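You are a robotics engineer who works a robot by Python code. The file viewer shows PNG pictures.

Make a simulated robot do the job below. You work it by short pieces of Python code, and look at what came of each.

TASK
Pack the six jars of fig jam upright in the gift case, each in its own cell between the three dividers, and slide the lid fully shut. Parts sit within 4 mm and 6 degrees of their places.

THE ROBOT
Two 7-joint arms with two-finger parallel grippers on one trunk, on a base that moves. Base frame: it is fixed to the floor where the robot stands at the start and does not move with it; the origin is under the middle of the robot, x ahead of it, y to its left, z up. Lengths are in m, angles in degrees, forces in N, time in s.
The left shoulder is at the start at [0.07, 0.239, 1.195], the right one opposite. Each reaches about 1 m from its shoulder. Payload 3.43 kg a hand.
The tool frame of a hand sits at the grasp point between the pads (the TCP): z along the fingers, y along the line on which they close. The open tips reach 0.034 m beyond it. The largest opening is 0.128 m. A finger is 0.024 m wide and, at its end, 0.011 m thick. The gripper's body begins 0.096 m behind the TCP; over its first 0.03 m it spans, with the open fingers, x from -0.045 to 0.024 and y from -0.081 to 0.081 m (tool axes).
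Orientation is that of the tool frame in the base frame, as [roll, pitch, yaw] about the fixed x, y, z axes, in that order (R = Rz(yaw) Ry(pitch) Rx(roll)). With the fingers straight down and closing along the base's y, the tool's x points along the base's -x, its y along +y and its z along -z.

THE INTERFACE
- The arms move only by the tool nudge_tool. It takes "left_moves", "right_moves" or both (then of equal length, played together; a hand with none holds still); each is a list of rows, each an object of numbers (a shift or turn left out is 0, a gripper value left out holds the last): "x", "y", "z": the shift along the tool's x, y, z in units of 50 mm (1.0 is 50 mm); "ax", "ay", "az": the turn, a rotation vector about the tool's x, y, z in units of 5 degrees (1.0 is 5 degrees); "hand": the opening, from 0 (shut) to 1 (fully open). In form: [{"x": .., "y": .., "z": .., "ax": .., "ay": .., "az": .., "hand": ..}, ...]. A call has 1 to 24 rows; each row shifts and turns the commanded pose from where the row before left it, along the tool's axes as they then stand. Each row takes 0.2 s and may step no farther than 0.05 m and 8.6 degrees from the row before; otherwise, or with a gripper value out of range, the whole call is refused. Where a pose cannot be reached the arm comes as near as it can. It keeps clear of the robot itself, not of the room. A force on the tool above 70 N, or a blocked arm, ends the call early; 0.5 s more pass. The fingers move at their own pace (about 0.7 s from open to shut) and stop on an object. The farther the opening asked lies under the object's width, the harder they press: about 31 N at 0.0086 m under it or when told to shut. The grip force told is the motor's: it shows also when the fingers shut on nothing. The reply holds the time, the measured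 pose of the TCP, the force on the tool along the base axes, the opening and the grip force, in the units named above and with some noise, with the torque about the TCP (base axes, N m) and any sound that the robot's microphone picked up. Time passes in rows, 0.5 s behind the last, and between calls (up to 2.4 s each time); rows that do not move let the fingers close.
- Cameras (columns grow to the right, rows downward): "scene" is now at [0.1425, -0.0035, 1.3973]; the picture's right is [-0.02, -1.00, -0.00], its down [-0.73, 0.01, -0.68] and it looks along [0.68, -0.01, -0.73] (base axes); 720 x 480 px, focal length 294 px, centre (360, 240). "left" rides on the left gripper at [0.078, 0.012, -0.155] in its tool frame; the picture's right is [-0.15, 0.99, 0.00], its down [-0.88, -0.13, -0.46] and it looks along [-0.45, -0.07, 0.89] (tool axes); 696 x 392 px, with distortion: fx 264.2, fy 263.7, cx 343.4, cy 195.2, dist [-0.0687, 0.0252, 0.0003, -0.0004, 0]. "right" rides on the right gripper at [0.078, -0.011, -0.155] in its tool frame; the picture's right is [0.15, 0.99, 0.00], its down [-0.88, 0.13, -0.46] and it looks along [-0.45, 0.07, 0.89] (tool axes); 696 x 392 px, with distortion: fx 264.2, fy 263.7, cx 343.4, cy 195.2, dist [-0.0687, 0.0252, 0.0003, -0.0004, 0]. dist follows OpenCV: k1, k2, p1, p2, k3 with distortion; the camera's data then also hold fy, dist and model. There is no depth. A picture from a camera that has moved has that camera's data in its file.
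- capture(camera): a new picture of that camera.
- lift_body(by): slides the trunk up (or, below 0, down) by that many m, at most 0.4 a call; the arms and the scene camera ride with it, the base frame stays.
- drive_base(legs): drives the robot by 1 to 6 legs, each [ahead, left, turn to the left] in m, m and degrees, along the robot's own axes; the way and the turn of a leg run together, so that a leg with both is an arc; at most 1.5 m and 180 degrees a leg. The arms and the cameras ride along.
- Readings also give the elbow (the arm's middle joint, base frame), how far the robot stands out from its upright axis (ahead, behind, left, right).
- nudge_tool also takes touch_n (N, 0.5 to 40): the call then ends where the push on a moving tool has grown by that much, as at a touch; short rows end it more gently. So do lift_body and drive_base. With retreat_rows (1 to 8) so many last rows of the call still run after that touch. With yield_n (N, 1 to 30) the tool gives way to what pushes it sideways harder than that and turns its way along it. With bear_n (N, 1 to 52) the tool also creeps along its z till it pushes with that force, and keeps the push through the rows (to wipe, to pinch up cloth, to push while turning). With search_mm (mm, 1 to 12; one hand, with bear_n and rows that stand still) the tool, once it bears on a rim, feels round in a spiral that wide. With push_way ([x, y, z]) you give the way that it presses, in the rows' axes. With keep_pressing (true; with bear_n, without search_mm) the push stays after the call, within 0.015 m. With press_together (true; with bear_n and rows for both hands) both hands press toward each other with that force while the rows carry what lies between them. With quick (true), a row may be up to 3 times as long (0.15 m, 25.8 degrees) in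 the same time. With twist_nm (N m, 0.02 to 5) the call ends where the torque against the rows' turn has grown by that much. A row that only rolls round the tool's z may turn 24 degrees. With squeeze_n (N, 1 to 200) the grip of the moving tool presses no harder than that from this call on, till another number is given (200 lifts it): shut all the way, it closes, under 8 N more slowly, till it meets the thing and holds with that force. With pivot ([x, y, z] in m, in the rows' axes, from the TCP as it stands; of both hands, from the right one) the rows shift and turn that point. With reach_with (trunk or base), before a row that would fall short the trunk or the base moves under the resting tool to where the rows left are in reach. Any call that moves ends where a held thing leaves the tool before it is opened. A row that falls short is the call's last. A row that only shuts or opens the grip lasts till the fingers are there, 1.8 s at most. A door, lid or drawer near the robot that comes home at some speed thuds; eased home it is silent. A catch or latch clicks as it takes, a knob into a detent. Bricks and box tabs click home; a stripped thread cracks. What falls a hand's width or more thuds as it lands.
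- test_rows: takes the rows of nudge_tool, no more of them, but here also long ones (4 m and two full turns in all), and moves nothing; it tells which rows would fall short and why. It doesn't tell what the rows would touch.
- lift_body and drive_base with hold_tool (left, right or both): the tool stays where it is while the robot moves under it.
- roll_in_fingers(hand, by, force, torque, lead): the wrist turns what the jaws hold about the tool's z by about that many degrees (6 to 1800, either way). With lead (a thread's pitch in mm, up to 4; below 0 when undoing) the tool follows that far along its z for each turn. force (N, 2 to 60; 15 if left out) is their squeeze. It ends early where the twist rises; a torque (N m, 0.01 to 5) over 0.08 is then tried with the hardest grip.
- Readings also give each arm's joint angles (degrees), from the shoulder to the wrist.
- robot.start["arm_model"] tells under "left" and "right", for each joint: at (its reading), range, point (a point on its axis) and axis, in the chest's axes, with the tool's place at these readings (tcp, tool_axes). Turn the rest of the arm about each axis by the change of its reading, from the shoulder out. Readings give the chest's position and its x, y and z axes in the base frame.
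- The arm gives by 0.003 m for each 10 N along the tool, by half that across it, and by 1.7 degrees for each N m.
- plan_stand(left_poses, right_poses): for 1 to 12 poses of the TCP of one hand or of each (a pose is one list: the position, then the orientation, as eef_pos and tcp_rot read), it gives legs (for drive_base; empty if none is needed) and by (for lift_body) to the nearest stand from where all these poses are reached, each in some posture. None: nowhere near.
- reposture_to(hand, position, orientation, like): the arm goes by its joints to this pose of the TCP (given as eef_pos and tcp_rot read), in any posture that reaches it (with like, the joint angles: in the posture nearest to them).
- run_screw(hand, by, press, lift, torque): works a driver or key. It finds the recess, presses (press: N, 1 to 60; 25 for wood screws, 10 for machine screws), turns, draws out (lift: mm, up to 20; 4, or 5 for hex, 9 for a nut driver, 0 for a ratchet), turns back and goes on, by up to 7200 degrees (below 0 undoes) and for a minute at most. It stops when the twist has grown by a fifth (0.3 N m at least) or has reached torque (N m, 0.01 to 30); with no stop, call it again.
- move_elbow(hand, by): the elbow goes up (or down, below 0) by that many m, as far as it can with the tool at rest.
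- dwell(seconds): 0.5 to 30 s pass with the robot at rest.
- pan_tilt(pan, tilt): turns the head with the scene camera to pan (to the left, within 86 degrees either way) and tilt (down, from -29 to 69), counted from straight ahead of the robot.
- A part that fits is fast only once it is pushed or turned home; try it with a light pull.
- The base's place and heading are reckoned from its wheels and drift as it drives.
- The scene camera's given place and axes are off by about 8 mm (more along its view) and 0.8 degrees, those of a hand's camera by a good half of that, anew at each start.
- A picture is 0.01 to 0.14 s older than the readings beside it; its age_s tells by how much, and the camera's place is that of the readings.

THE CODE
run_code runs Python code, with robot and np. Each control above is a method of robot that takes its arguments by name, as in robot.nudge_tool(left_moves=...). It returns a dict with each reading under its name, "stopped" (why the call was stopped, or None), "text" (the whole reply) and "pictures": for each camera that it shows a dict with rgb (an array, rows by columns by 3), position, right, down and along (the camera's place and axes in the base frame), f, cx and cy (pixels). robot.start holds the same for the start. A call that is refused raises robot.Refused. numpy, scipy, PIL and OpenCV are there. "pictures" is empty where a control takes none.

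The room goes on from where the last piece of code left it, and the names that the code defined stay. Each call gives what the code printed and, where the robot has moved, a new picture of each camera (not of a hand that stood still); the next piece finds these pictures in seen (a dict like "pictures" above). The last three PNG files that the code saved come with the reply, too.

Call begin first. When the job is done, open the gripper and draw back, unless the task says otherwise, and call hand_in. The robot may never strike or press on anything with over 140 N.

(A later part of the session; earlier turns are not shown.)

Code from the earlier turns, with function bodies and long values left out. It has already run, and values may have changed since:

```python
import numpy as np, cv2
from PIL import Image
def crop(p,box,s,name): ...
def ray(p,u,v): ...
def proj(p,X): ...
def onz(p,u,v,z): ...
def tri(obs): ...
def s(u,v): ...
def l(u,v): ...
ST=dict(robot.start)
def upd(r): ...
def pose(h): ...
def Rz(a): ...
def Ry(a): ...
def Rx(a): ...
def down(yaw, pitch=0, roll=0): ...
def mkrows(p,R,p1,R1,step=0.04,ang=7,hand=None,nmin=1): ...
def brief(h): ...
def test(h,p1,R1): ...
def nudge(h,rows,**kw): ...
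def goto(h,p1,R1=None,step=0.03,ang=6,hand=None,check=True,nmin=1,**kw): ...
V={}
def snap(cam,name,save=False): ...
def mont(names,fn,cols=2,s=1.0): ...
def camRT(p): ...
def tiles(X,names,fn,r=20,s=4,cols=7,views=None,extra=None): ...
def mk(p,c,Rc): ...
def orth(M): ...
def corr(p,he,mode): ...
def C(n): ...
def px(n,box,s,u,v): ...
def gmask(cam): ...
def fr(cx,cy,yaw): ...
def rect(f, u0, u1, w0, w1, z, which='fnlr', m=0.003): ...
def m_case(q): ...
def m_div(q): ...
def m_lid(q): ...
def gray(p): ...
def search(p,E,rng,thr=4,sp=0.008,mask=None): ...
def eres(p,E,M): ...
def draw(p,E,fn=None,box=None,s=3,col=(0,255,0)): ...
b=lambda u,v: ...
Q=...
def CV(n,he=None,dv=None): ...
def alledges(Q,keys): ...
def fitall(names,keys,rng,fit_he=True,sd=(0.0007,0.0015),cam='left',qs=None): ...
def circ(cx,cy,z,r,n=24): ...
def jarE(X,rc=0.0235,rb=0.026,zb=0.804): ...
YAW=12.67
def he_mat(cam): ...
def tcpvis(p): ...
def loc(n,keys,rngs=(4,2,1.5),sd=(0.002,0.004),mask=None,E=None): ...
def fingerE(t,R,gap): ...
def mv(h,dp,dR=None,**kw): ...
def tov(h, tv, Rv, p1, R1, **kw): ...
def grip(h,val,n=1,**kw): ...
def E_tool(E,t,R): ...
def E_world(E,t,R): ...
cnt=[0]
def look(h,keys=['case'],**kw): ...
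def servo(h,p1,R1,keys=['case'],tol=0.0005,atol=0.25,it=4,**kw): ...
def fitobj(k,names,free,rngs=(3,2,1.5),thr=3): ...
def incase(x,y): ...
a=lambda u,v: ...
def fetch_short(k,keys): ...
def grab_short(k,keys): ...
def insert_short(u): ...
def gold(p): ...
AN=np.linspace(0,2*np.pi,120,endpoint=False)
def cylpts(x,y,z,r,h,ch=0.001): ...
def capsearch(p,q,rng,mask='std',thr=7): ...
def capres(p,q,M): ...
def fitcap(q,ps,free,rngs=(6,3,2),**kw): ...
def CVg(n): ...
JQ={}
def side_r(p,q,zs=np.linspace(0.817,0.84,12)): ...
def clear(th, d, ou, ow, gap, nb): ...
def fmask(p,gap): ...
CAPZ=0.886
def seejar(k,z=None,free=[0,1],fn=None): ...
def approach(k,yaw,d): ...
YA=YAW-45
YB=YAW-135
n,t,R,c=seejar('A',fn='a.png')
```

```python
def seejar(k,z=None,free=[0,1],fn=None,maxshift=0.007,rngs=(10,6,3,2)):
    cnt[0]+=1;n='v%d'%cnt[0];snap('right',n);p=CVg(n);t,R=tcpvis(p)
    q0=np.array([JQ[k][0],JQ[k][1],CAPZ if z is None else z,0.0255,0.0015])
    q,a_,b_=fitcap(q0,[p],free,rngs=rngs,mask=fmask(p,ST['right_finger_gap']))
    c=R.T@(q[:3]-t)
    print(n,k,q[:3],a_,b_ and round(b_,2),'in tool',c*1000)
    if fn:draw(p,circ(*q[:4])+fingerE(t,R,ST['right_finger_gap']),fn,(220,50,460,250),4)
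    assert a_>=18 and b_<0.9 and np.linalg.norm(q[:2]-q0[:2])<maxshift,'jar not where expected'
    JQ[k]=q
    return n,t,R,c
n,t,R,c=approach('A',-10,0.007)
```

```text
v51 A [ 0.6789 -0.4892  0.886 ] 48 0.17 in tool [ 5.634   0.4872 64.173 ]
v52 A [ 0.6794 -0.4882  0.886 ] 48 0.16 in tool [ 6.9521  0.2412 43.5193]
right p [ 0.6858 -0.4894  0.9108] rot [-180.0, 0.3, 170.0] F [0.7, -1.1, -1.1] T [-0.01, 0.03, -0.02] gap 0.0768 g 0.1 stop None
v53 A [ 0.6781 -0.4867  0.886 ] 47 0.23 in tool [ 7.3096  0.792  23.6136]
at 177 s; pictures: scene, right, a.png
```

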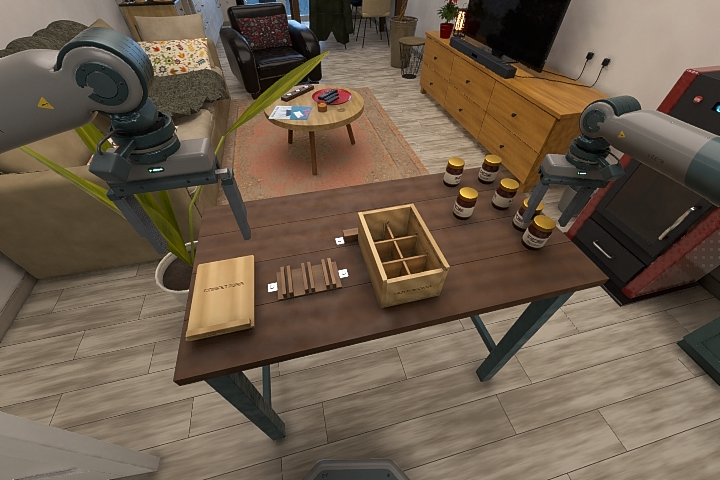

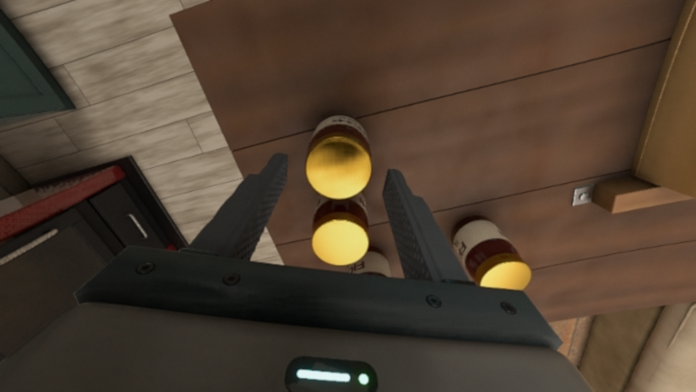

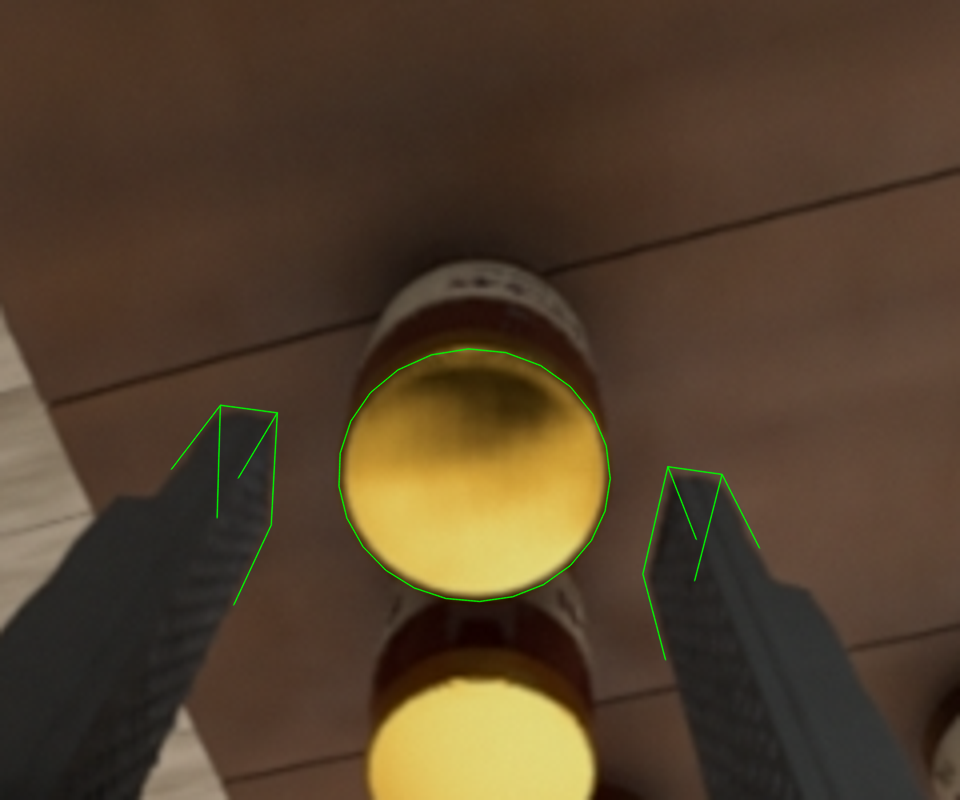

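```python
nudge('right',[{'x':0.0006/0.05,'y':0.0005/0.05,'hand':0.46}]*1+[{}])
n,t,R,c=seejar('A')
grip('right',0.0,squeeze_n=28);brief('right')
n,t,R,c=seejar('A',fn='a.png');c0=c
mv('right',[0,0,0.015],step=0.004);brief('right')
t_=tcpvis(C(snap('right','tmp')));
n,t,R,c=seejar('A',z=(t_[0]+t_[1]@c0)[2],fn='b.png')
```

```text
v54 A [ 0.6776 -0.4875  0.886 ] 46 0.17 in tool [ 7.1862  0.3127 23.5337]
right p [ 0.6847 -0.4892  0.9095] rot [179.9, -0.1, 170.0] F [0.2, -0.4, 1.0] T [-0.01, 0.0, 0.02] gap 0.049 g 30.8 stop None
v55 A [ 0.6774 -0.4875  0.886 ] 29 0.21 in tool [ 7.7439  0.0329 22.2802]
right p [ 0.6853 -0.4887  0.9249] rot [179.9, -0.1, 170.0] F [0.8, 0.3, -3.5] T [0.0, -0.03, 0.0] gap 0.049 g 30.5 stop None
v56 A [ 0.6772 -0.4875  0.9016] 30 0.22 in tool [ 7.7353  0.0716 22.2803]
at 180 s; pictures: scene, right, a.png, b.png
```

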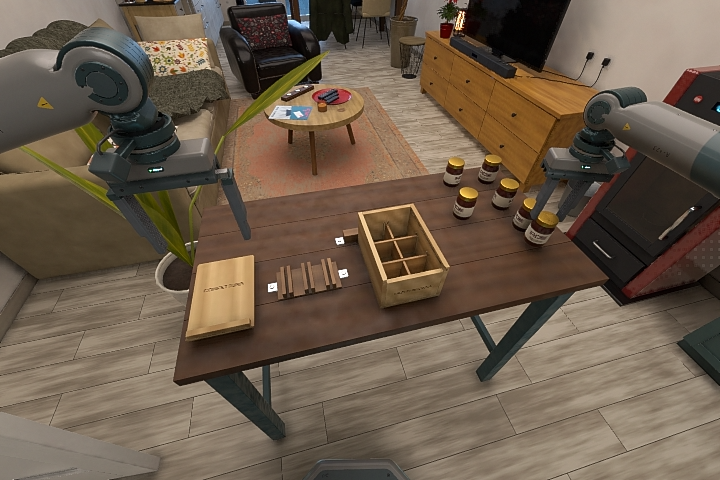

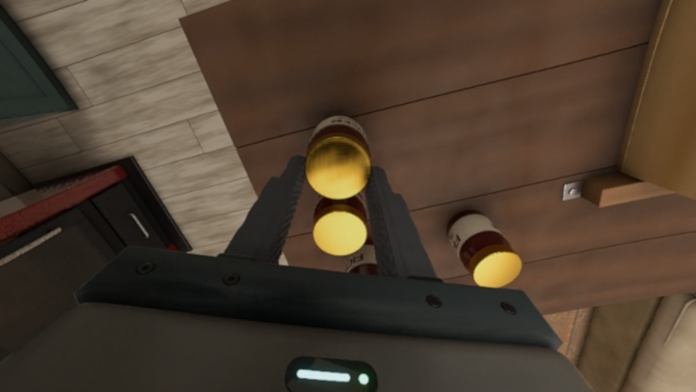

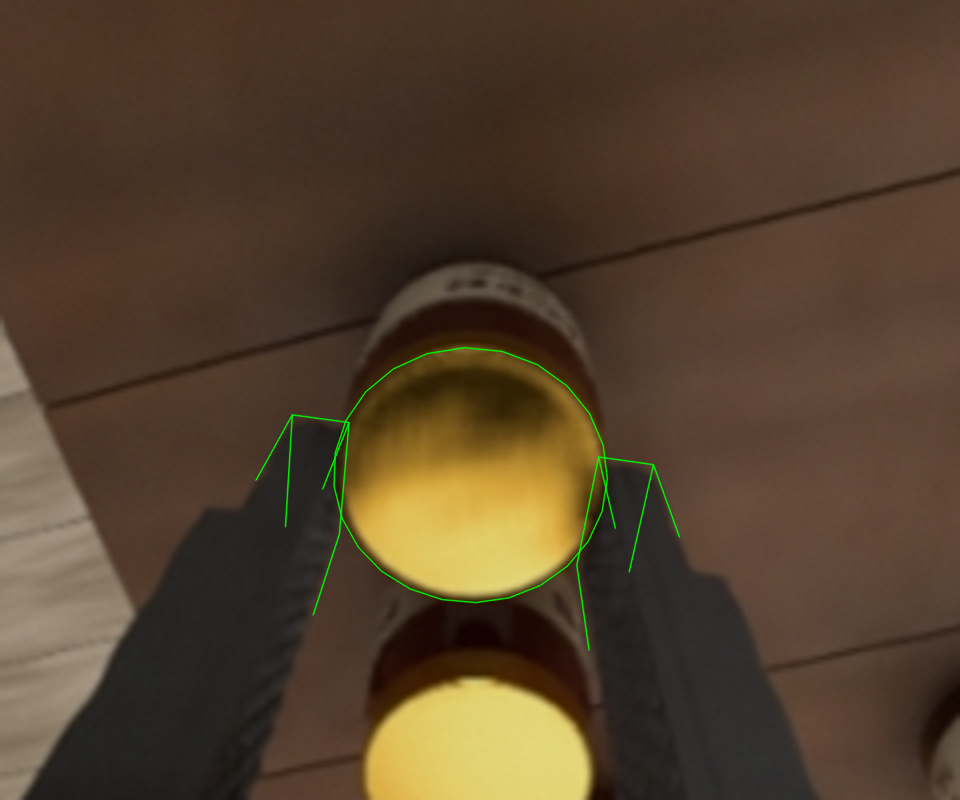

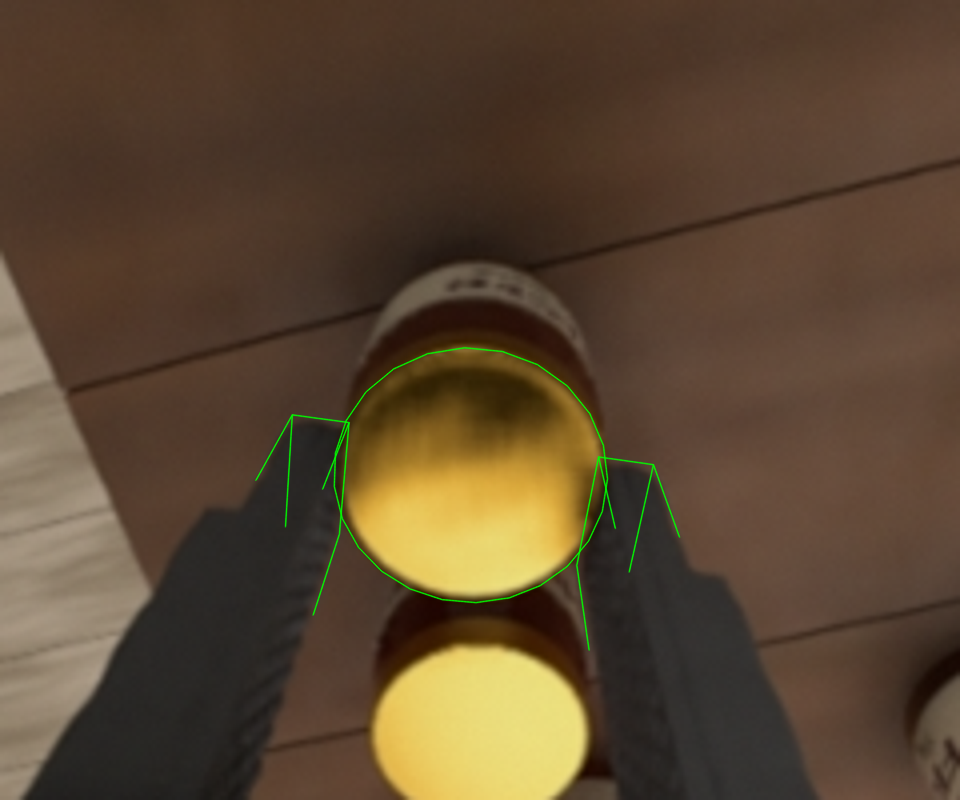

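```python
PLACED=[]
def jarmask(p,m,x,y,ztop):
    X=np.vstack([np.c_[x+.0285*np.cos(AN),y+.0285*np.sin(AN),np.full(len(AN),z)] for z in(ztop,ztop-.08)])
    cv2.fillConvexPoly(m,cv2.convexHull(np.round(proj(p,X)).astype(np.int32)),0);return m
CK=['case','dM','dR','dL']
def lookj(c=None,keys=None,rngs=(5,2.5,1.5)):
    cnt[0]+=1;n='v%d'%cnt[0];snap('right',n);p=CV(n);t,R=tcpvis(p)
    m=fmask(p,ST['right_finger_gap'])
    if c is not None:m=jarmask(p,m,*(t+R@c))
    for x in PLACED:m=jarmask(p,m,*x)
    t,R=loc(n,keys or CK,mask=m,rngs=rngs)
    if c is not None:
        j=t+R@c;print('   jar in case',incase(*j[:2])*1000,'top z',round(j[2],4))
    return n,t,R
def tcp_for(u,w,RR,c,ztop):
    return fr(*Q['case'][:3])(u,w,ztop)-RR@c
def over(u,w,yaw,c):
    RR=down(yaw);p_,R_=pose('right')
    if p_[2]<1.035:mv('right',[0,0,1.04-p_[2]],step=0.015)
    goto('right',tcp_for(u,w,RR,c,1.017),RR,step=0.02,ang=5);brief('right')
    assert not ST['stopped']
    n,t,R=lookj(c)
    tov('right',t,R,tcp_for(u,w,RR,c,1.0),RR,step=0.008,touch_n=4)
    return lookj(c)
def inhand(c0):
    p=C(snap('right','tmp'));gold(p);t,R=tcpvis(p);j=t+R@c0
    q,a_,b_=fitcap([*j,0.0255,0.0015],[p],[0,1],rngs=(4,2),mask=fmask(p,ST['right_finger_gap']))
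    c=R.T@(q[:3]-t);print('in hand',c*1000,a_,b_);return c
cj=c
n,t,R=over(0.065-0.0004,0.0325-0.0004,YB,cj)
inhand(cj)
draw(CV(n),alledges(Q,CK),'a.png',(130,0,560,290),3)
```

```text
right p [ 0.657  -0.0699  1.0404] rot [179.8, 0.1, 57.8] F [-0.4, 0.9, -2.2] T [-0.03, 0.01, -0.02] gap 0.049 g 30.8 stop None
v57 n 194 med 0.13 dv [ 0.2369 -0.0371  0.3095] [-0.0425 -0.2371 -0.117 ] 
  tcpvis [ 0.6579 -0.071   1.0411] [179.5571   0.1513  57.7423] minus reading [ 0.9199 -1.0915  0.699 ]
   jar in case [65.7401 32.8894] top z 1.0188
v58 n 186 med 0.12 dv [ 0.3335 -0.3023 -0.5982] [ 0.0036 -0.2314 -0.035 ] 
  tcpvis [ 0.6578 -0.0733  1.0214] [179.7911  -0.2514  57.7544] minus reading [0.4777 0.1946 0.7991]
   jar in case [65.1391 30.8392] top z 0.9992
in hand [ 8.4421 -0.1078 22.2818] 31 0.24277290410631736
at 189 s; pictures: scene, right, a.png
```

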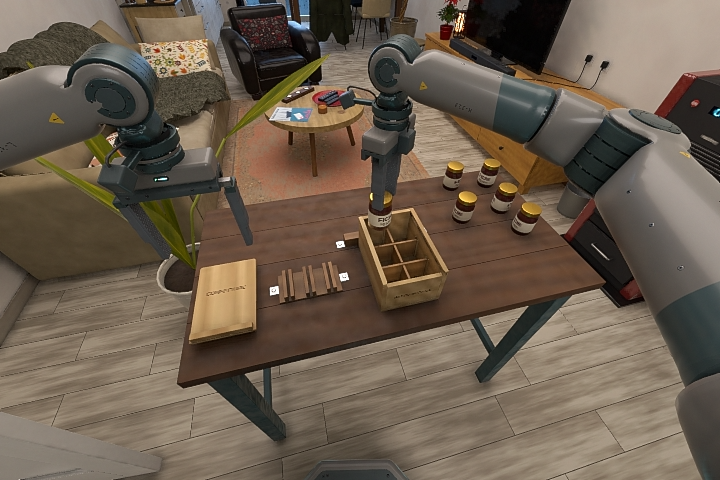

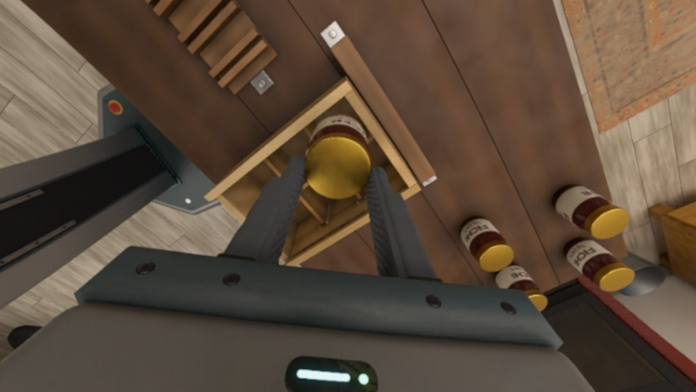

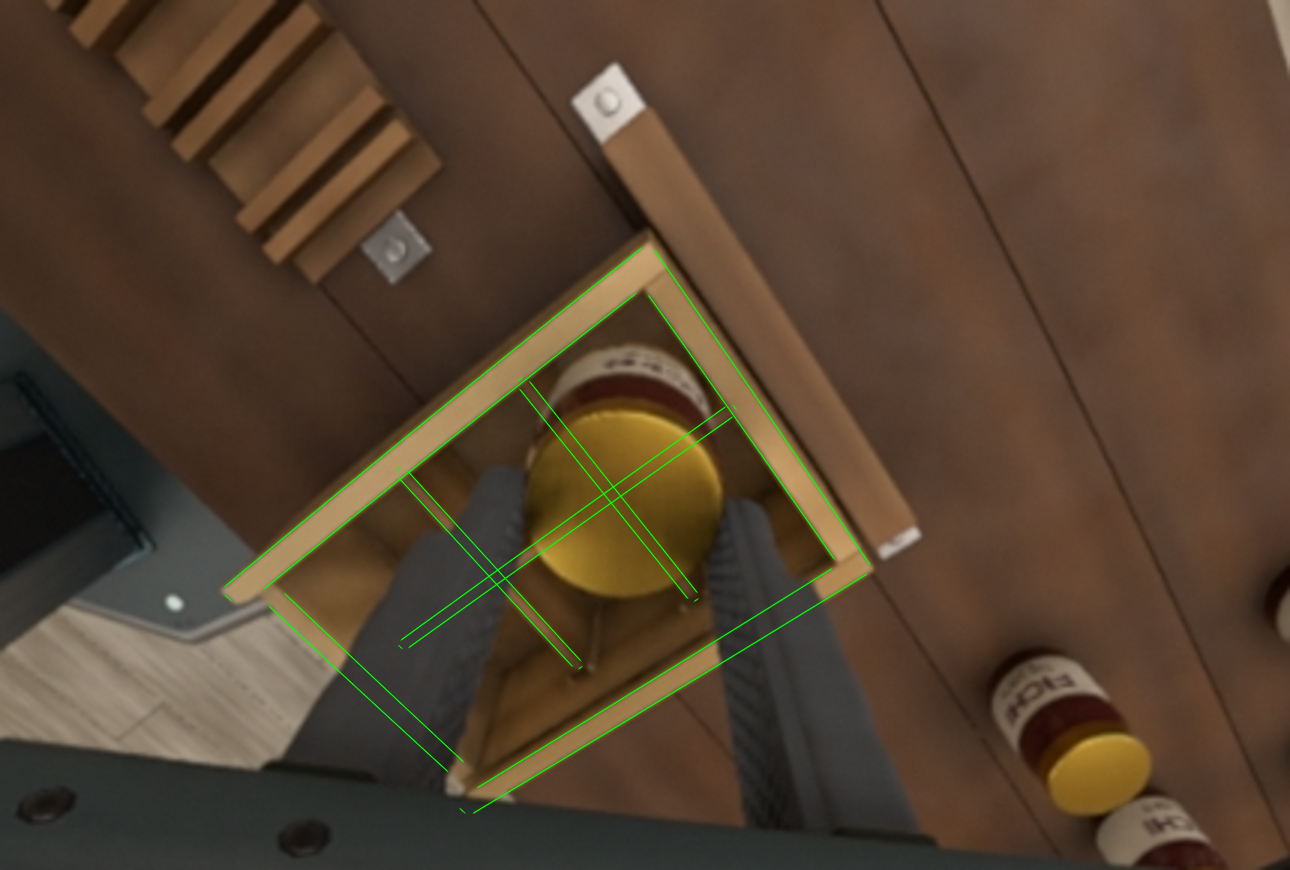

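```python
def cmp(n1,n2,fn,box=(290,100,390,215),s=6):
    Image.fromarray(np.hstack([np.array(Image.fromarray(V[n]['rgb']).crop(box).resize(((box[2]-box[0])*s,(box[3]-box[1])*s),Image.BICUBIC)) for n in(n1,n2)])).save(fn)
cmp('v56','tmp','b.png')
def lower(u,w,yaw,c,o=(0,0),stages=None):
    RR=down(yaw)
    for z,st,k in stages or [(0.98,0.004,0.5),(0.957,0.004,0.3),(0.93,0.004,1),(0.912,0.003,1),(0.899,0.003,1),(0.888,0.0015,1)]:
        n,t,R=lookj(c)
        e=fr(*Q['case'][:3])(u+k*o[0],w+k*o[1],z)-(t+R@c)
        assert np.linalg.norm(e[:2])<0.005
        if e[2]>-0.001:continue
        if np.linalg.norm(e[:2])<0.0005:e[:2]=0
        else:e[:2]*=0.6
        mv('right',e,step=st,touch_n=4);brief('right')
        if ST['stopped']:break
    return lookj(c)
n,t,R=lower(0.065,0.0325,YB,cj,o=(-0.0007,-0.0007))
crop(V[n],(170,20,520,290),3.5,'a.png')
```

```text
v59 n 186 med 0.11 dv [ 0.3426 -0.3128 -0.6059] [ 0.005  -0.2306 -0.0361] 
  tcpvis [ 0.6578 -0.0733  1.0214] [179.7926  -0.2522  57.7533] minus reading [0.4832 0.1888 0.7902]
   jar in case [65.1431 30.8329] top z 0.9991
right p [ 0.657  -0.0714  1.0018] rot [-179.9, -0.1, 57.9] F [0.3, 0.4, -3.2] T [-0.01, -0.04, -0.01] gap 0.049 g 30.7 stop None
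v60 n 178 med 0.11 dv [-0.6434  0.0306  0.323 ] [ 0.0122 -0.2679 -0.0744] 
  tcpvis [ 0.6576 -0.0715  1.0013] [179.9237  -0.2355  57.7401] minus reading [ 0.5592 -0.1035 -0.4902]
   jar in case [65.2814 32.6759] top z 0.9791
right p [ 0.6569 -0.0724  0.9785] rot [-179.9, -0.1, 57.9] F [0.3, -0.2, -3.2] T [-0.03, 0.02, -0.05] gap 0.049 g 31.3 stop None
v61 n 173 med 0.11 dv [-1.328   0.0274  0.4274] [-0.0126 -0.2483 -0.0646] 
  tcpvis [ 0.6567 -0.0722  0.9793] [179.8476  -0.2718  57.7429] minus reading [-0.1964  0.1613  0.7837]
   jar in case [64.3161 32.1354] top z 0.957
right p [ 0.6565 -0.0704  0.9522] rot [-179.9, -0.1, 57.9] F [0.3, 0.0, -2.9] T [-0.01, 0.01, 0.0] gap 0.049 g 31.5 stop None
v62 n 171 med 0.11 dv [-1.4879 -1.0542  0.0174] [ 0.0557 -0.2333 -0.102 ] 
  tcpvis [ 0.6564 -0.0717  0.9518] [179.8712  -0.2264  57.7214] minus reading [-0.1046 -1.2674 -0.3686]
   jar in case [64.1237 32.7523] top z 0.9296
right p [ 0.656  -0.0729  0.9348] rot [-179.9, -0.2, 57.9] F [-0.5, -0.8, -3.3] T [0.01, 0.03, 0.02] gap 0.049 g 30.8 stop None
v63 n 158 med 0.10 dv [-1.6171  0.4377 -0.8439] [-0.0383 -0.2554 -0.0673] 
  tcpvis [ 0.6565 -0.0735  0.9341] [179.7996  -0.3067  57.6958] minus reading [ 0.5174 -0.5944 -0.7252]
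   jar in case [63.8865 30.9429] top z 0.9118
right p [ 0.6569 -0.0721  0.9232] rot [-179.9, -0.2, 57.9] F [-0.2, 0.5, -2.9] T [0.0, -0.02, 0.0] gap 0.049 g 31.5 stop None
v64 n 144 med 0.10 dv [ 0.0355 -0.4022 -0.1617] [-0.1368 -0.279  -0.1675] 
  tcpvis [ 0.6569 -0.0722  0.9216] [179.7584  -0.2435  57.7143] minus reading [-0.0023 -0.1458 -1.5528]
   jar in case [64.5234 32.0509] top z 0.8994
STOPPED: stopped in row 7 (right hand): the force on the tool changed by as much as was asked; the commanded pose now lies on the row's line, as far along as the tool got
right p [ 0.6562 -0.0725  0.918 ] rot [-179.9, -0.2, 57.9] F [0.4, -0.3, -1.8] T [-0.02, -0.02, 0.01] gap 0.049 g 30.7 stop stopped in row 7 (right hand): the force on the tool changed by as much as was asked; the commanded pose now lies on the row's line, as far along as the tool got
v65 n 144 med 0.09 dv [ 0.1454 -0.0515 -1.254 ] [-0.0814 -0.2458 -0.1715] 
  tcpvis [ 0.6565 -0.072   0.9168] [179.82    -0.2398  57.705 ] minus reading [ 0.3461  0.4965 -1.2487]
   jar in case [64.2164 32.3793] top z 0.8945
at 199 s; pictures: scene, right, b.png, a.png
```

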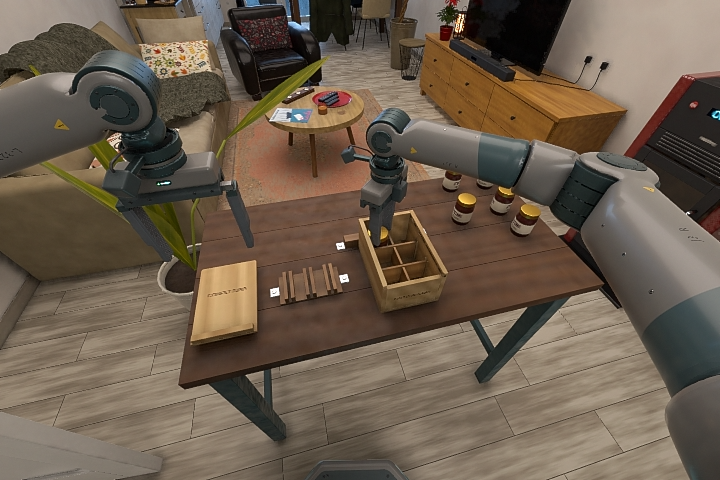

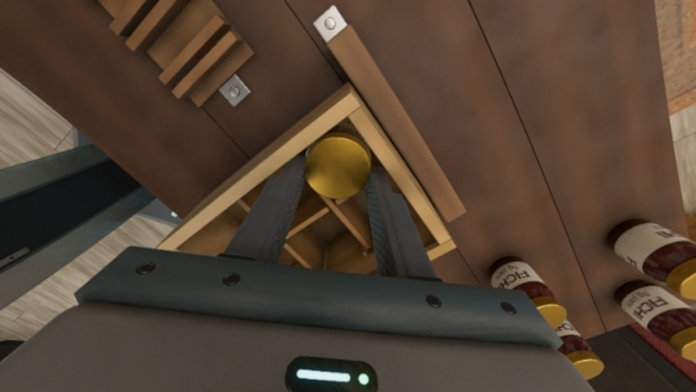

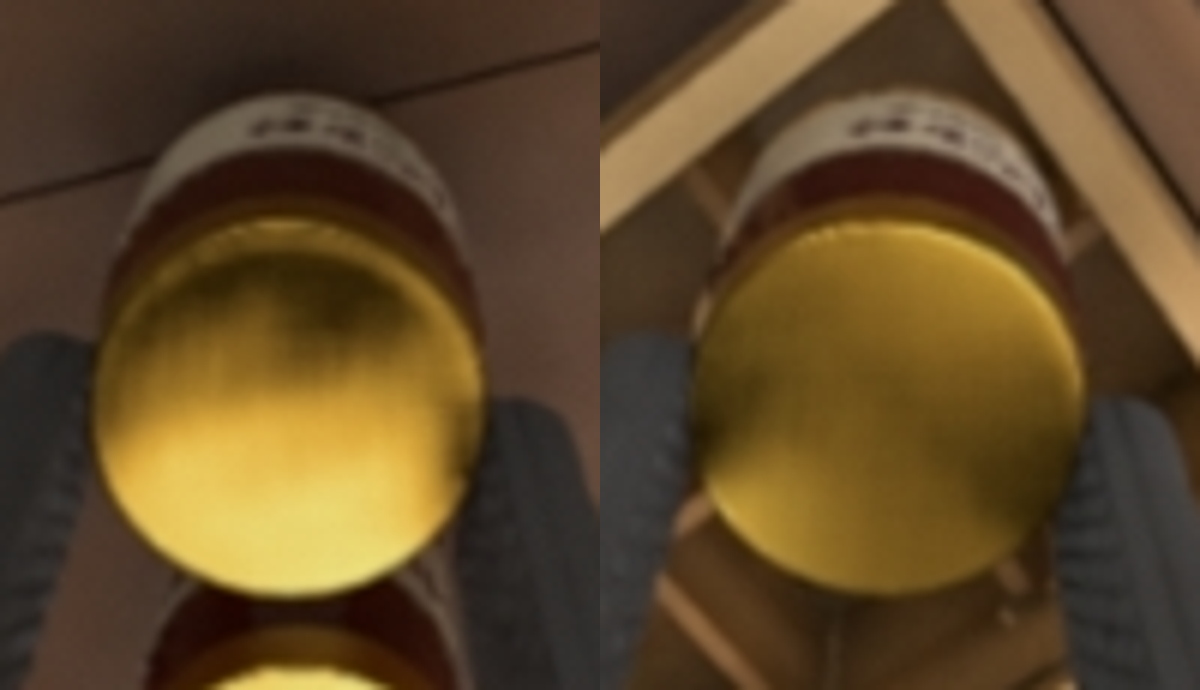

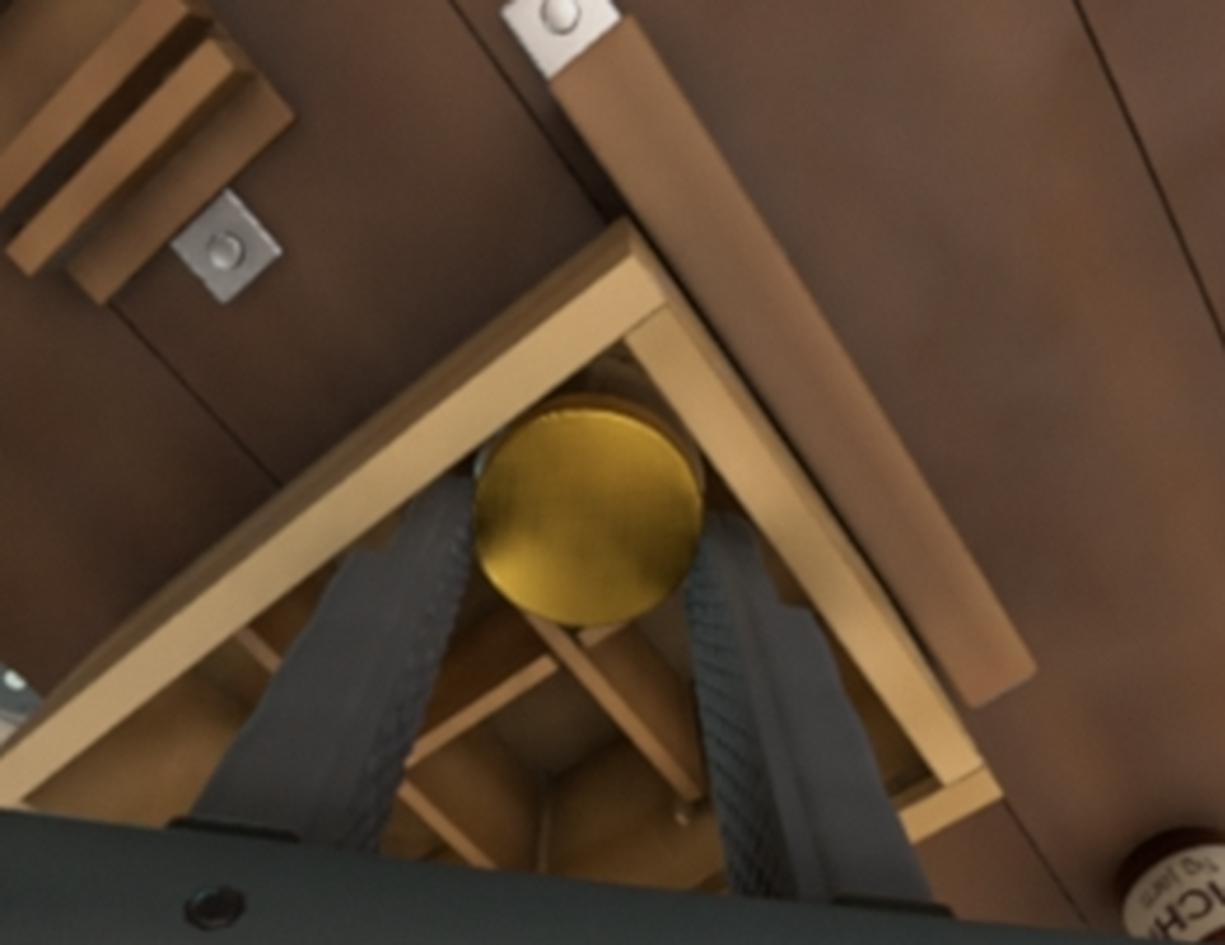

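```python
def release(t,R,c,gap=0.053):
    j=t+R@c
    grip('right',gap/0.128);brief('right')
    mv('right',[0,0,0.035],step=0.005,touch_n=5);brief('right')
    assert not ST['stopped']
    mv('right',[0,0,0.05],step=0.02)
    PLACED.append(j)
    n,t,R=lookj()
    p=CVg(n);q,a_,b_=fitcap([j[0],j[1],0.8942,0.0255,0.0015],[p],[0,1],rngs=(4,2),mask=fmask(p,ST['right_finger_gap']))
    print('placed in case at',incase(*q[:2])*1000,a_,b_);PLACED[-1]=q[:3]
release(t,R,cj)
```

```text
right p [ 0.6562 -0.0727  0.9184] rot [-179.9, -0.1, 57.9] F [0.0, 0.8, -0.4] T [-0.02, -0.03, 0.03] gap 0.0532 g 0.1 stop None
right p [ 0.6567 -0.0707  0.9526] rot [-179.9, -0.1, 57.9] F [-0.4, 0.5, -0.8] T [0.02, 0.02, 0.0] gap 0.0532 g 0.1 stop None
v66 n 220 med 0.12 dv [ 0.2646 -1.4115 -0.1285] [-0.0398 -0.1964 -0.2006] 
  tcpvis [ 0.6569 -0.0736  1.0019] [179.8897  -0.2856  57.637 ] minus reading [ 0.5831 -0.8122  0.9075]
placed in case at [64.7103 32.4743] 47 0.32785544349633255
at 203 s; pictures: scene, right
```

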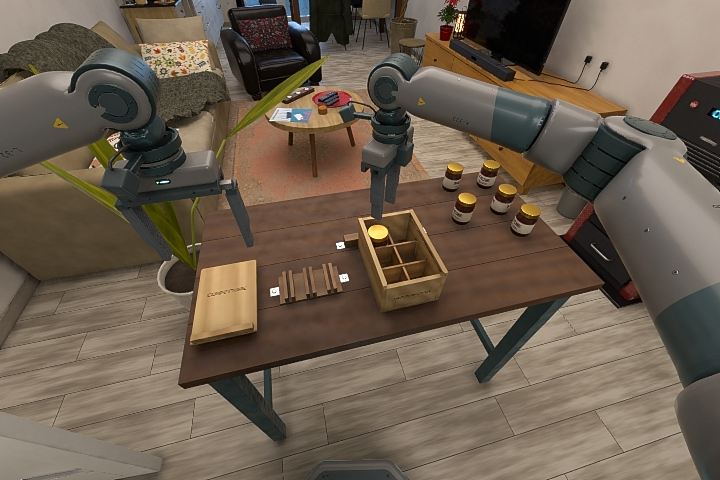

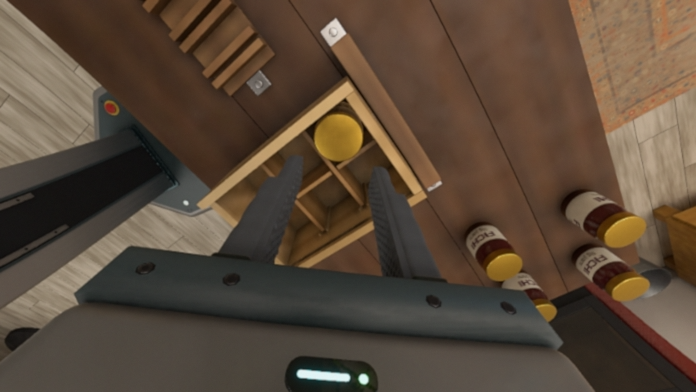

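```python
def take(k,d):
    nudge('right',[{'hand':0.46}]*2)
    n,t,R,c=seejar(k)
    assert abs(c[0]-d)<0.0013 or d==0
    grip('right',0.0,squeeze_n=28);brief('right')
    assert 0.047<ST['right_finger_gap']<0.051
    n,t,R,c0=seejar(k)
    mv('right',[0,0,0.015],step=0.004);brief('right')
    c=inhand(c0);assert np.linalg.norm(c-c0)<0.0012
    return c0
n,t,R,c=approach('B',-20,0.0068)
cj=take('B',0.0068)
n,t,R=over(-0.065+0.0004,0.0325-0.0004,YA,cj)
inhand(cj)
```

```text
v67 B [ 0.7485 -0.4878  0.886 ] 48 0.15 in tool [ 6.2419 -0.6697 62.9498]
v68 B [ 0.7491 -0.4881  0.886 ] 48 0.15 in tool [ 5.9428  0.9667 44.8895]
right p [ 0.7564 -0.4897  0.9101] rot [179.8, -0.2, 160.1] F [-0.4, 0.1, -0.7] T [-0.02, 0.02, 0.02] gap 0.0772 g 0.0 stop None
v69 B [ 0.7484 -0.4882  0.886 ] 48 0.23 in tool [ 8.4834 -0.7009 22.7114]
v70 B [ 0.7475 -0.4887  0.886 ] 48 0.21 in tool [ 6.7535 -0.0316 23.5559]
v71 B [ 0.7475 -0.4885  0.886 ] 48 0.23 in tool [ 6.8004 -0.1646 23.1828]
right p [ 0.7544 -0.4904  0.9089] rot [-180.0, -0.3, 159.7] F [0.4, -0.6, 0.7] T [0.05, -0.01, 0.02] gap 0.0493 g 31.8 stop None
v72 B [ 0.749  -0.4886  0.886 ] 31 0.1 in tool [ 6.3343  0.2483 24.2324]
right p [ 0.7532 -0.4905  0.9264] rot [-180.0, -0.3, 159.7] F [-0.1, -0.7, -3.4] T [-0.02, 0.01, 0.01] gap 0.0493 g 31.2 stop None
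in hand [ 6.2483  0.331  24.2319] 34 0.2084283423576565
right p [ 0.5384 -0.0978  1.0422] rot [-179.9, 0.1, 147.9] F [0.5, -0.4, -3.0] T [-0.01, -0.03, 0.01] gap 0.0493 g 31.1 stop None
v73 n 202 med 0.13 dv [-0.1038 -0.199   0.2269] [ 0.0262 -0.052  -0.3137] 
  tcpvis [ 0.5387 -0.0982  1.0422] [179.8788   0.0369 147.6787] minus reading [ 0.2625 -0.3894  0.0208]
   jar in case [-66.4294  31.9097] top z 1.018
v74 n 191 med 0.14 dv [ 0.7751  0.7608 -0.3264] [ 0.0445 -0.0614 -0.3197] 
  tcpvis [ 0.5407 -0.0977  1.0231] [179.8809   0.0537 147.673 ] minus reading [-0.3263 -0.7641 -0.4125]
   jar in case [-64.3471  31.9761] top z 0.9988
in hand [ 6.2835  0.1977 24.2324] 33 0.1967978401104773
at 225 s; pictures: scene, right, a.png
```

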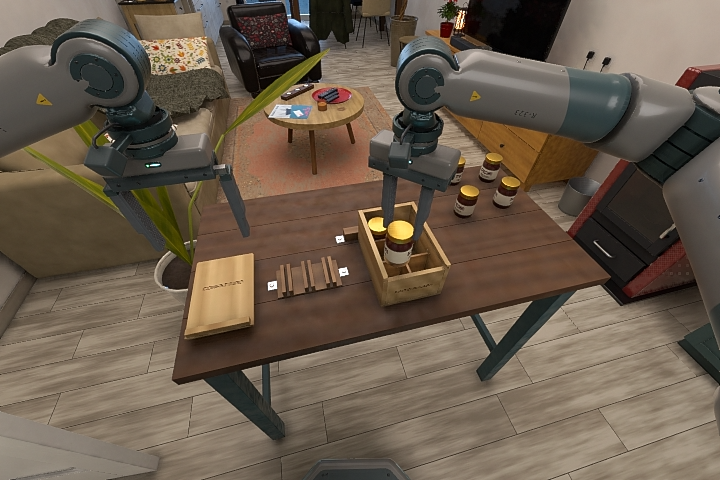

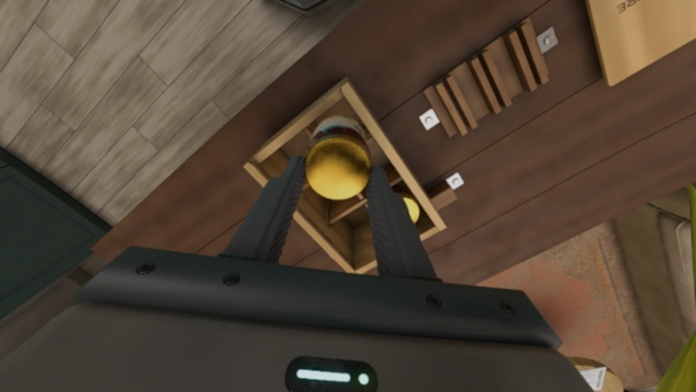

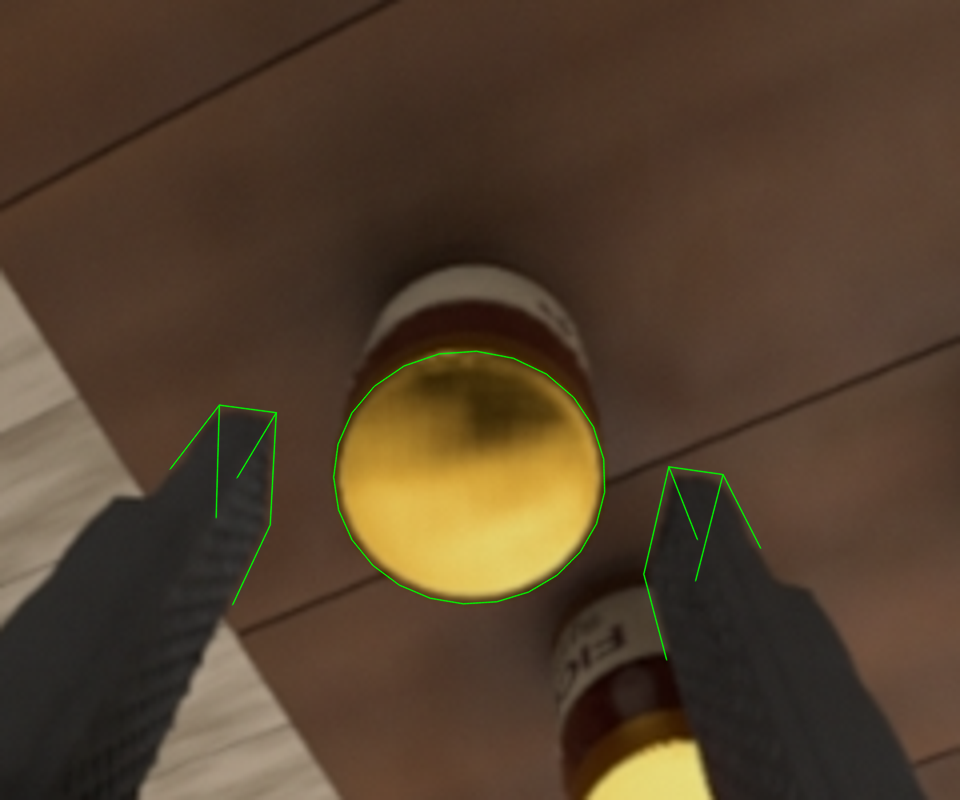

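```python
cj=np.array([0.0066,0.0001,0.0236])
n,t,R=lower(-0.065,0.0325,YA,cj,o=(0.0008,-0.0008))
crop(V[n],(170,20,520,290),3.5,'a.png')
```

```text
v75 n 192 med 0.14 dv [ 0.7634  0.7351 -0.3116] [ 0.0495 -0.0612 -0.3179] 
  tcpvis [ 0.5407 -0.0977  1.0231] [179.8768   0.0508 147.6748] minus reading [-0.3371 -0.7734 -0.4014]
   jar in case [-64.6536  32.0537] top z 0.9995
right p [ 0.5401 -0.0966  1.0052] rot [-179.9, 0.1, 147.9] F [-0.2, 0.3, -2.5] T [-0.03, -0.02, 0.02] gap 0.0493 g 30.4 stop None
v76 n 182 med 0.12 dv [0.9933 0.0377 0.3242] [ 0.0667 -0.0772 -0.3156] 
  tcpvis [ 0.5406 -0.0966  1.0036] [179.9314   0.0986 147.6419] minus reading [ 0.5065 -0.005  -1.6142]
   jar in case [-64.4736  33.0813] top z 0.98
right p [ 0.5403 -0.0983  0.9813] rot [180.0, 0.1, 147.9] F [-0.7, -0.4, -2.8] T [-0.02, -0.03, 0.0] gap 0.0493 g 31.0 stop None
v77 n 175 med 0.12 dv [-0.2631 -1.2828  0.5065] [ 0.0435 -0.0433 -0.3091] 
  tcpvis [ 0.5397 -0.0984  0.9808] [179.923    0.0284 147.6353] minus reading [-0.6046 -0.1148 -0.5223]
   jar in case [-65.7767  31.5387] top z 0.9572
right p [ 0.5403 -0.0977  0.9545] rot [-179.9, 0.1, 147.9] F [0.4, -0.6, -2.2] T [0.01, -0.01, 0.0] gap 0.0493 g 30.6 stop None
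v78 n 164 med 0.12 dv [-0.316  -0.5899 -0.6904] [ 0.0867  0.0446 -0.3326] 
  tcpvis [ 0.5404 -0.0974  0.9534] [179.9698   0.0221 147.6517] minus reading [ 0.0578  0.3045 -1.1429]
   jar in case [-64.9238  32.3749] top z 0.9298
right p [ 0.5402 -0.0975  0.9371] rot [-179.9, 0.1, 147.9] F [0.0, -1.0, -3.3] T [-0.02, -0.04, 0.0] gap 0.0493 g 31.1 stop None
v79 n 152 med 0.10 dv [ 0.1321 -0.3854 -0.8797] [ 0.0713  0.038  -0.274 ] 
  tcpvis [ 0.5402 -0.0982  0.9358] [179.9977   0.0289 147.641 ] minus reading [-0.0169 -0.6796 -1.3265]
   jar in case [-65.2715  31.6389] top z 0.9122
right p [ 0.5411 -0.097   0.9221] rot [-179.9, 0.1, 147.9] F [0.4, 0.1, -2.4] T [0.01, -0.01, -0.01] gap 0.0493 g 31.0 stop None
v80 n 144 med 0.09 dv [-0.1717 -1.0941 -0.1601] [-0.0096  0.0757 -0.2851] 
  tcpvis [ 0.5416 -0.0972  0.9223] [179.9976   0.0057 147.648 ] minus reading [ 0.5251 -0.1533  0.1722]
   jar in case [-63.6468  32.3304] top z 0.8987
STOPPED: stopped in row 7 (right hand): the force on the tool changed by as much as was asked; the commanded pose now lies on the row's line, as far along as the tool got
right p [ 0.5416 -0.0972  0.9173] rot [-179.9, 0.1, 147.9] F [0.1, -0.1, -2.6] T [-0.02, -0.01, 0.0] gap 0.0493 g 31.1 stop stopped in row 7 (right hand): the force on the tool changed by as much as was asked; the commanded pose now lies on the row's line, as far along as the tool got
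v81 n 139 med 0.11 dv [ 0.2514 -0.4705  0.1969] [-0.0146  0.145  -0.2186] 
  tcpvis [ 0.5421 -0.0982  0.9172] [-179.8716    0.0545  147.6393] minus reading [ 0.467  -1.0116 -0.1299]
   jar in case [-63.4709  31.1494] top z 0.8936
at 235 s; pictures: scene, right, a.png
```

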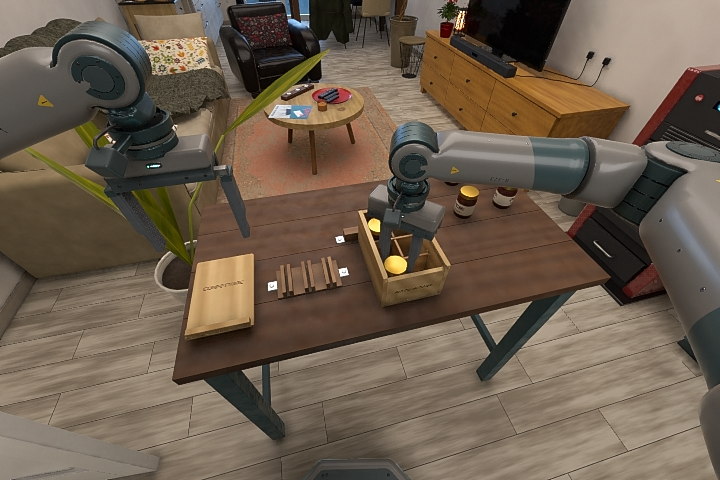

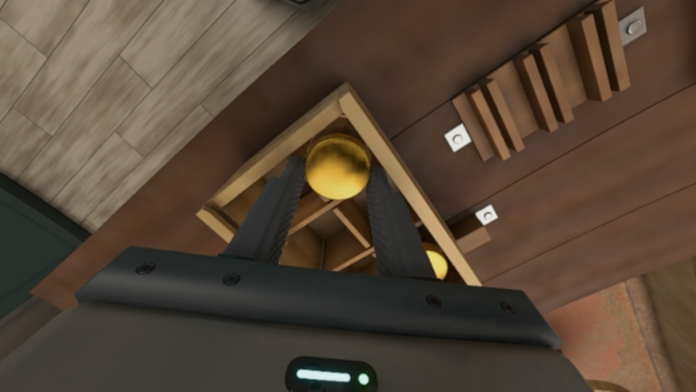

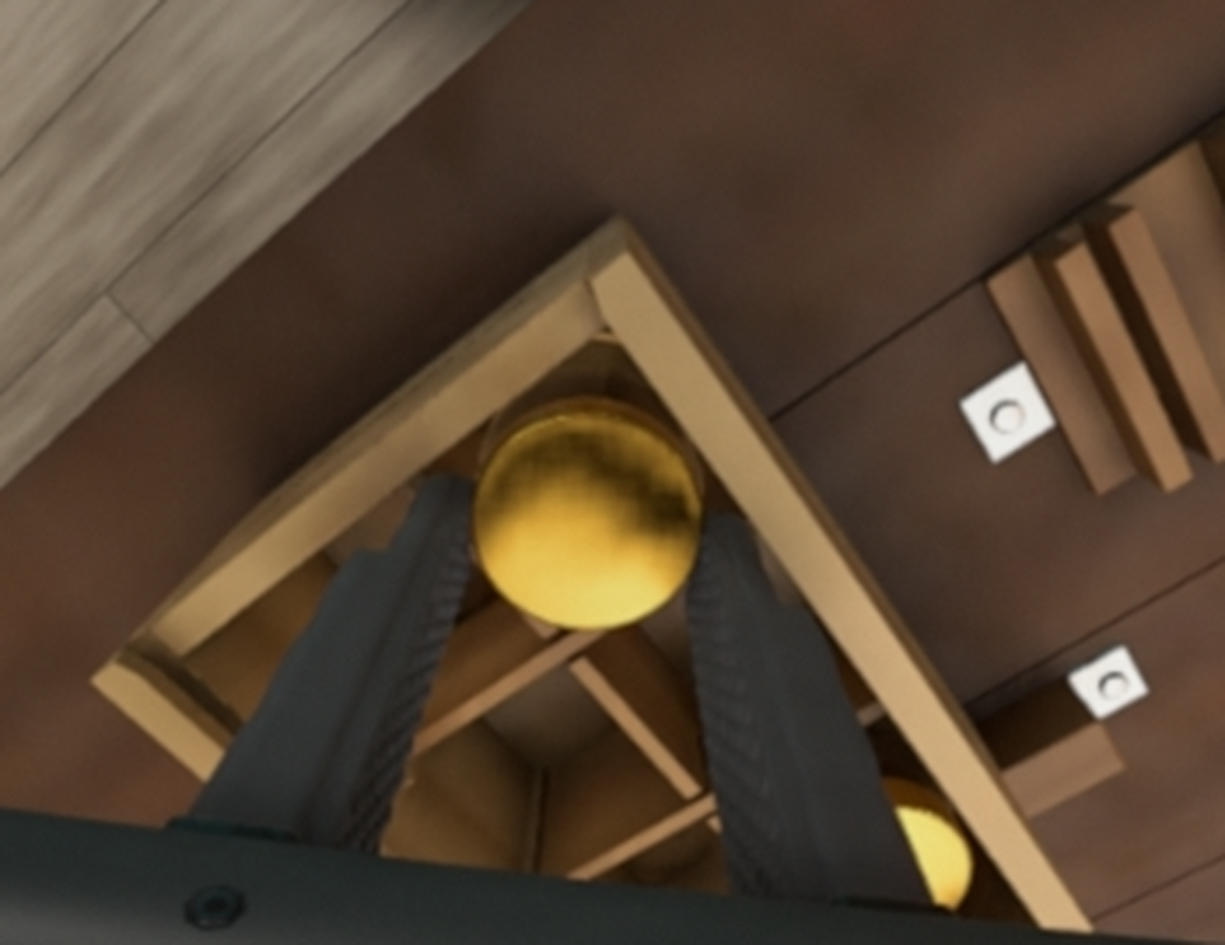

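```python
release(t,R,cj)
n,t,R,c=approach('C',YA,-0.0068)
cj=take('C',-0.0068)
n,t,R=over(0.065-0.0004,-0.0325+0.0004,YA,cj)
inhand(cj)
```

```text
right p [ 0.5415 -0.0967  0.917 ] rot [-179.9, 0.1, 147.9] F [0.8, 0.2, -0.6] T [0.0, -0.01, 0.02] gap 0.0534 g 0.0 stop None
right p [ 0.543  -0.0975  0.9516] rot [-179.9, 0.1, 147.9] F [-0.2, -0.2, 0.6] T [0.02, 0.01, -0.01] gap 0.0534 g 0.1 stop None
v82 n 222 med 0.14 dv [ 0.0974 -0.3189  0.1613] [ 0.1448 -0.0126 -0.107 ] 
  tcpvis [ 0.5414 -0.098   1.0035] [179.9963   0.094  147.8226] minus reading [-0.773  -0.5698 -0.0065]
placed in case at [-63.5983  31.5028] 48 0.4906534139434786
v83 C [ 0.7981 -0.3285  0.886 ] 48 0.11 in tool [-6.7553  0.3545 65.931 ]
v84 C [ 0.7987 -0.3278  0.886 ] 48 0.09 in tool [-7.2691  0.7702 42.9679]
right p [ 0.7937 -0.3253  0.9099] rot [-180.0, 0.3, 147.5] F [-0.7, 0.0, 0.0] T [0.03, 0.03, 0.02] gap 0.0772 g 0.1 stop None
v85 C [ 0.7998 -0.3281  0.886 ] 48 0.39 in tool [-6.1229 -0.1157 23.1431]
v86 C [ 0.7997 -0.328   0.886 ] 48 0.39 in tool [-6.3665 -0.1624 23.108 ]
v87 C [ 0.7992 -0.328   0.886 ] 48 0.08 in tool [-7.8932  0.1019 24.7838]
right p [ 0.7933 -0.3251  0.9097] rot [-179.7, -0.1, 147.6] F [0.6, 0.7, 0.6] T [-0.01, -0.06, -0.01] gap 0.0494 g 30.9 stop None
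v88 C [ 0.7991 -0.3281  0.886 ] 33 0.22 in tool [-7.4519  0.1698 24.0767]
right p [ 0.7937 -0.3249  0.9255] rot [-179.5, -0.3, 147.5] F [0.0, -0.3, -2.8] T [0.05, 0.02, -0.03] gap 0.0494 g 31.3 stop None
in hand [-7.4907  0.0548 24.0773] 34 0.4238335438405798
right p [ 0.668  -0.124   1.0405] rot [179.6, 0.1, 147.6] F [-0.3, -0.6, -2.5] T [0.01, 0.01, 0.02] gap 0.0494 g 30.9 stop None
v89 n 281 med 0.09 dv [ 0.3907 -0.7933  1.0688] [ 0.0545  0.0029 -0.1839] 
  tcpvis [ 0.668  -0.1254  1.041 ] [179.4297   0.0753 147.4086] minus reading [-0.0368 -1.4473  0.5069]
   jar in case [ 63.5682 -32.7337] top z 1.0169
v90 n 270 med 0.09 dv [ 0.7365 -0.6538  1.5435] [ 0.0865 -0.003  -0.1928] 
  tcpvis [ 0.6701 -0.1254  1.0231] [179.9874   0.2095 147.8729] minus reading [-0.4399 -1.7937  0.0419]
   jar in case [ 65.5413 -33.3019] top z 0.9991
in hand [-7.3067  0.1571 24.0761] 25 0.11095534258993212
at 257 s; pictures: scene, right, a.png
```

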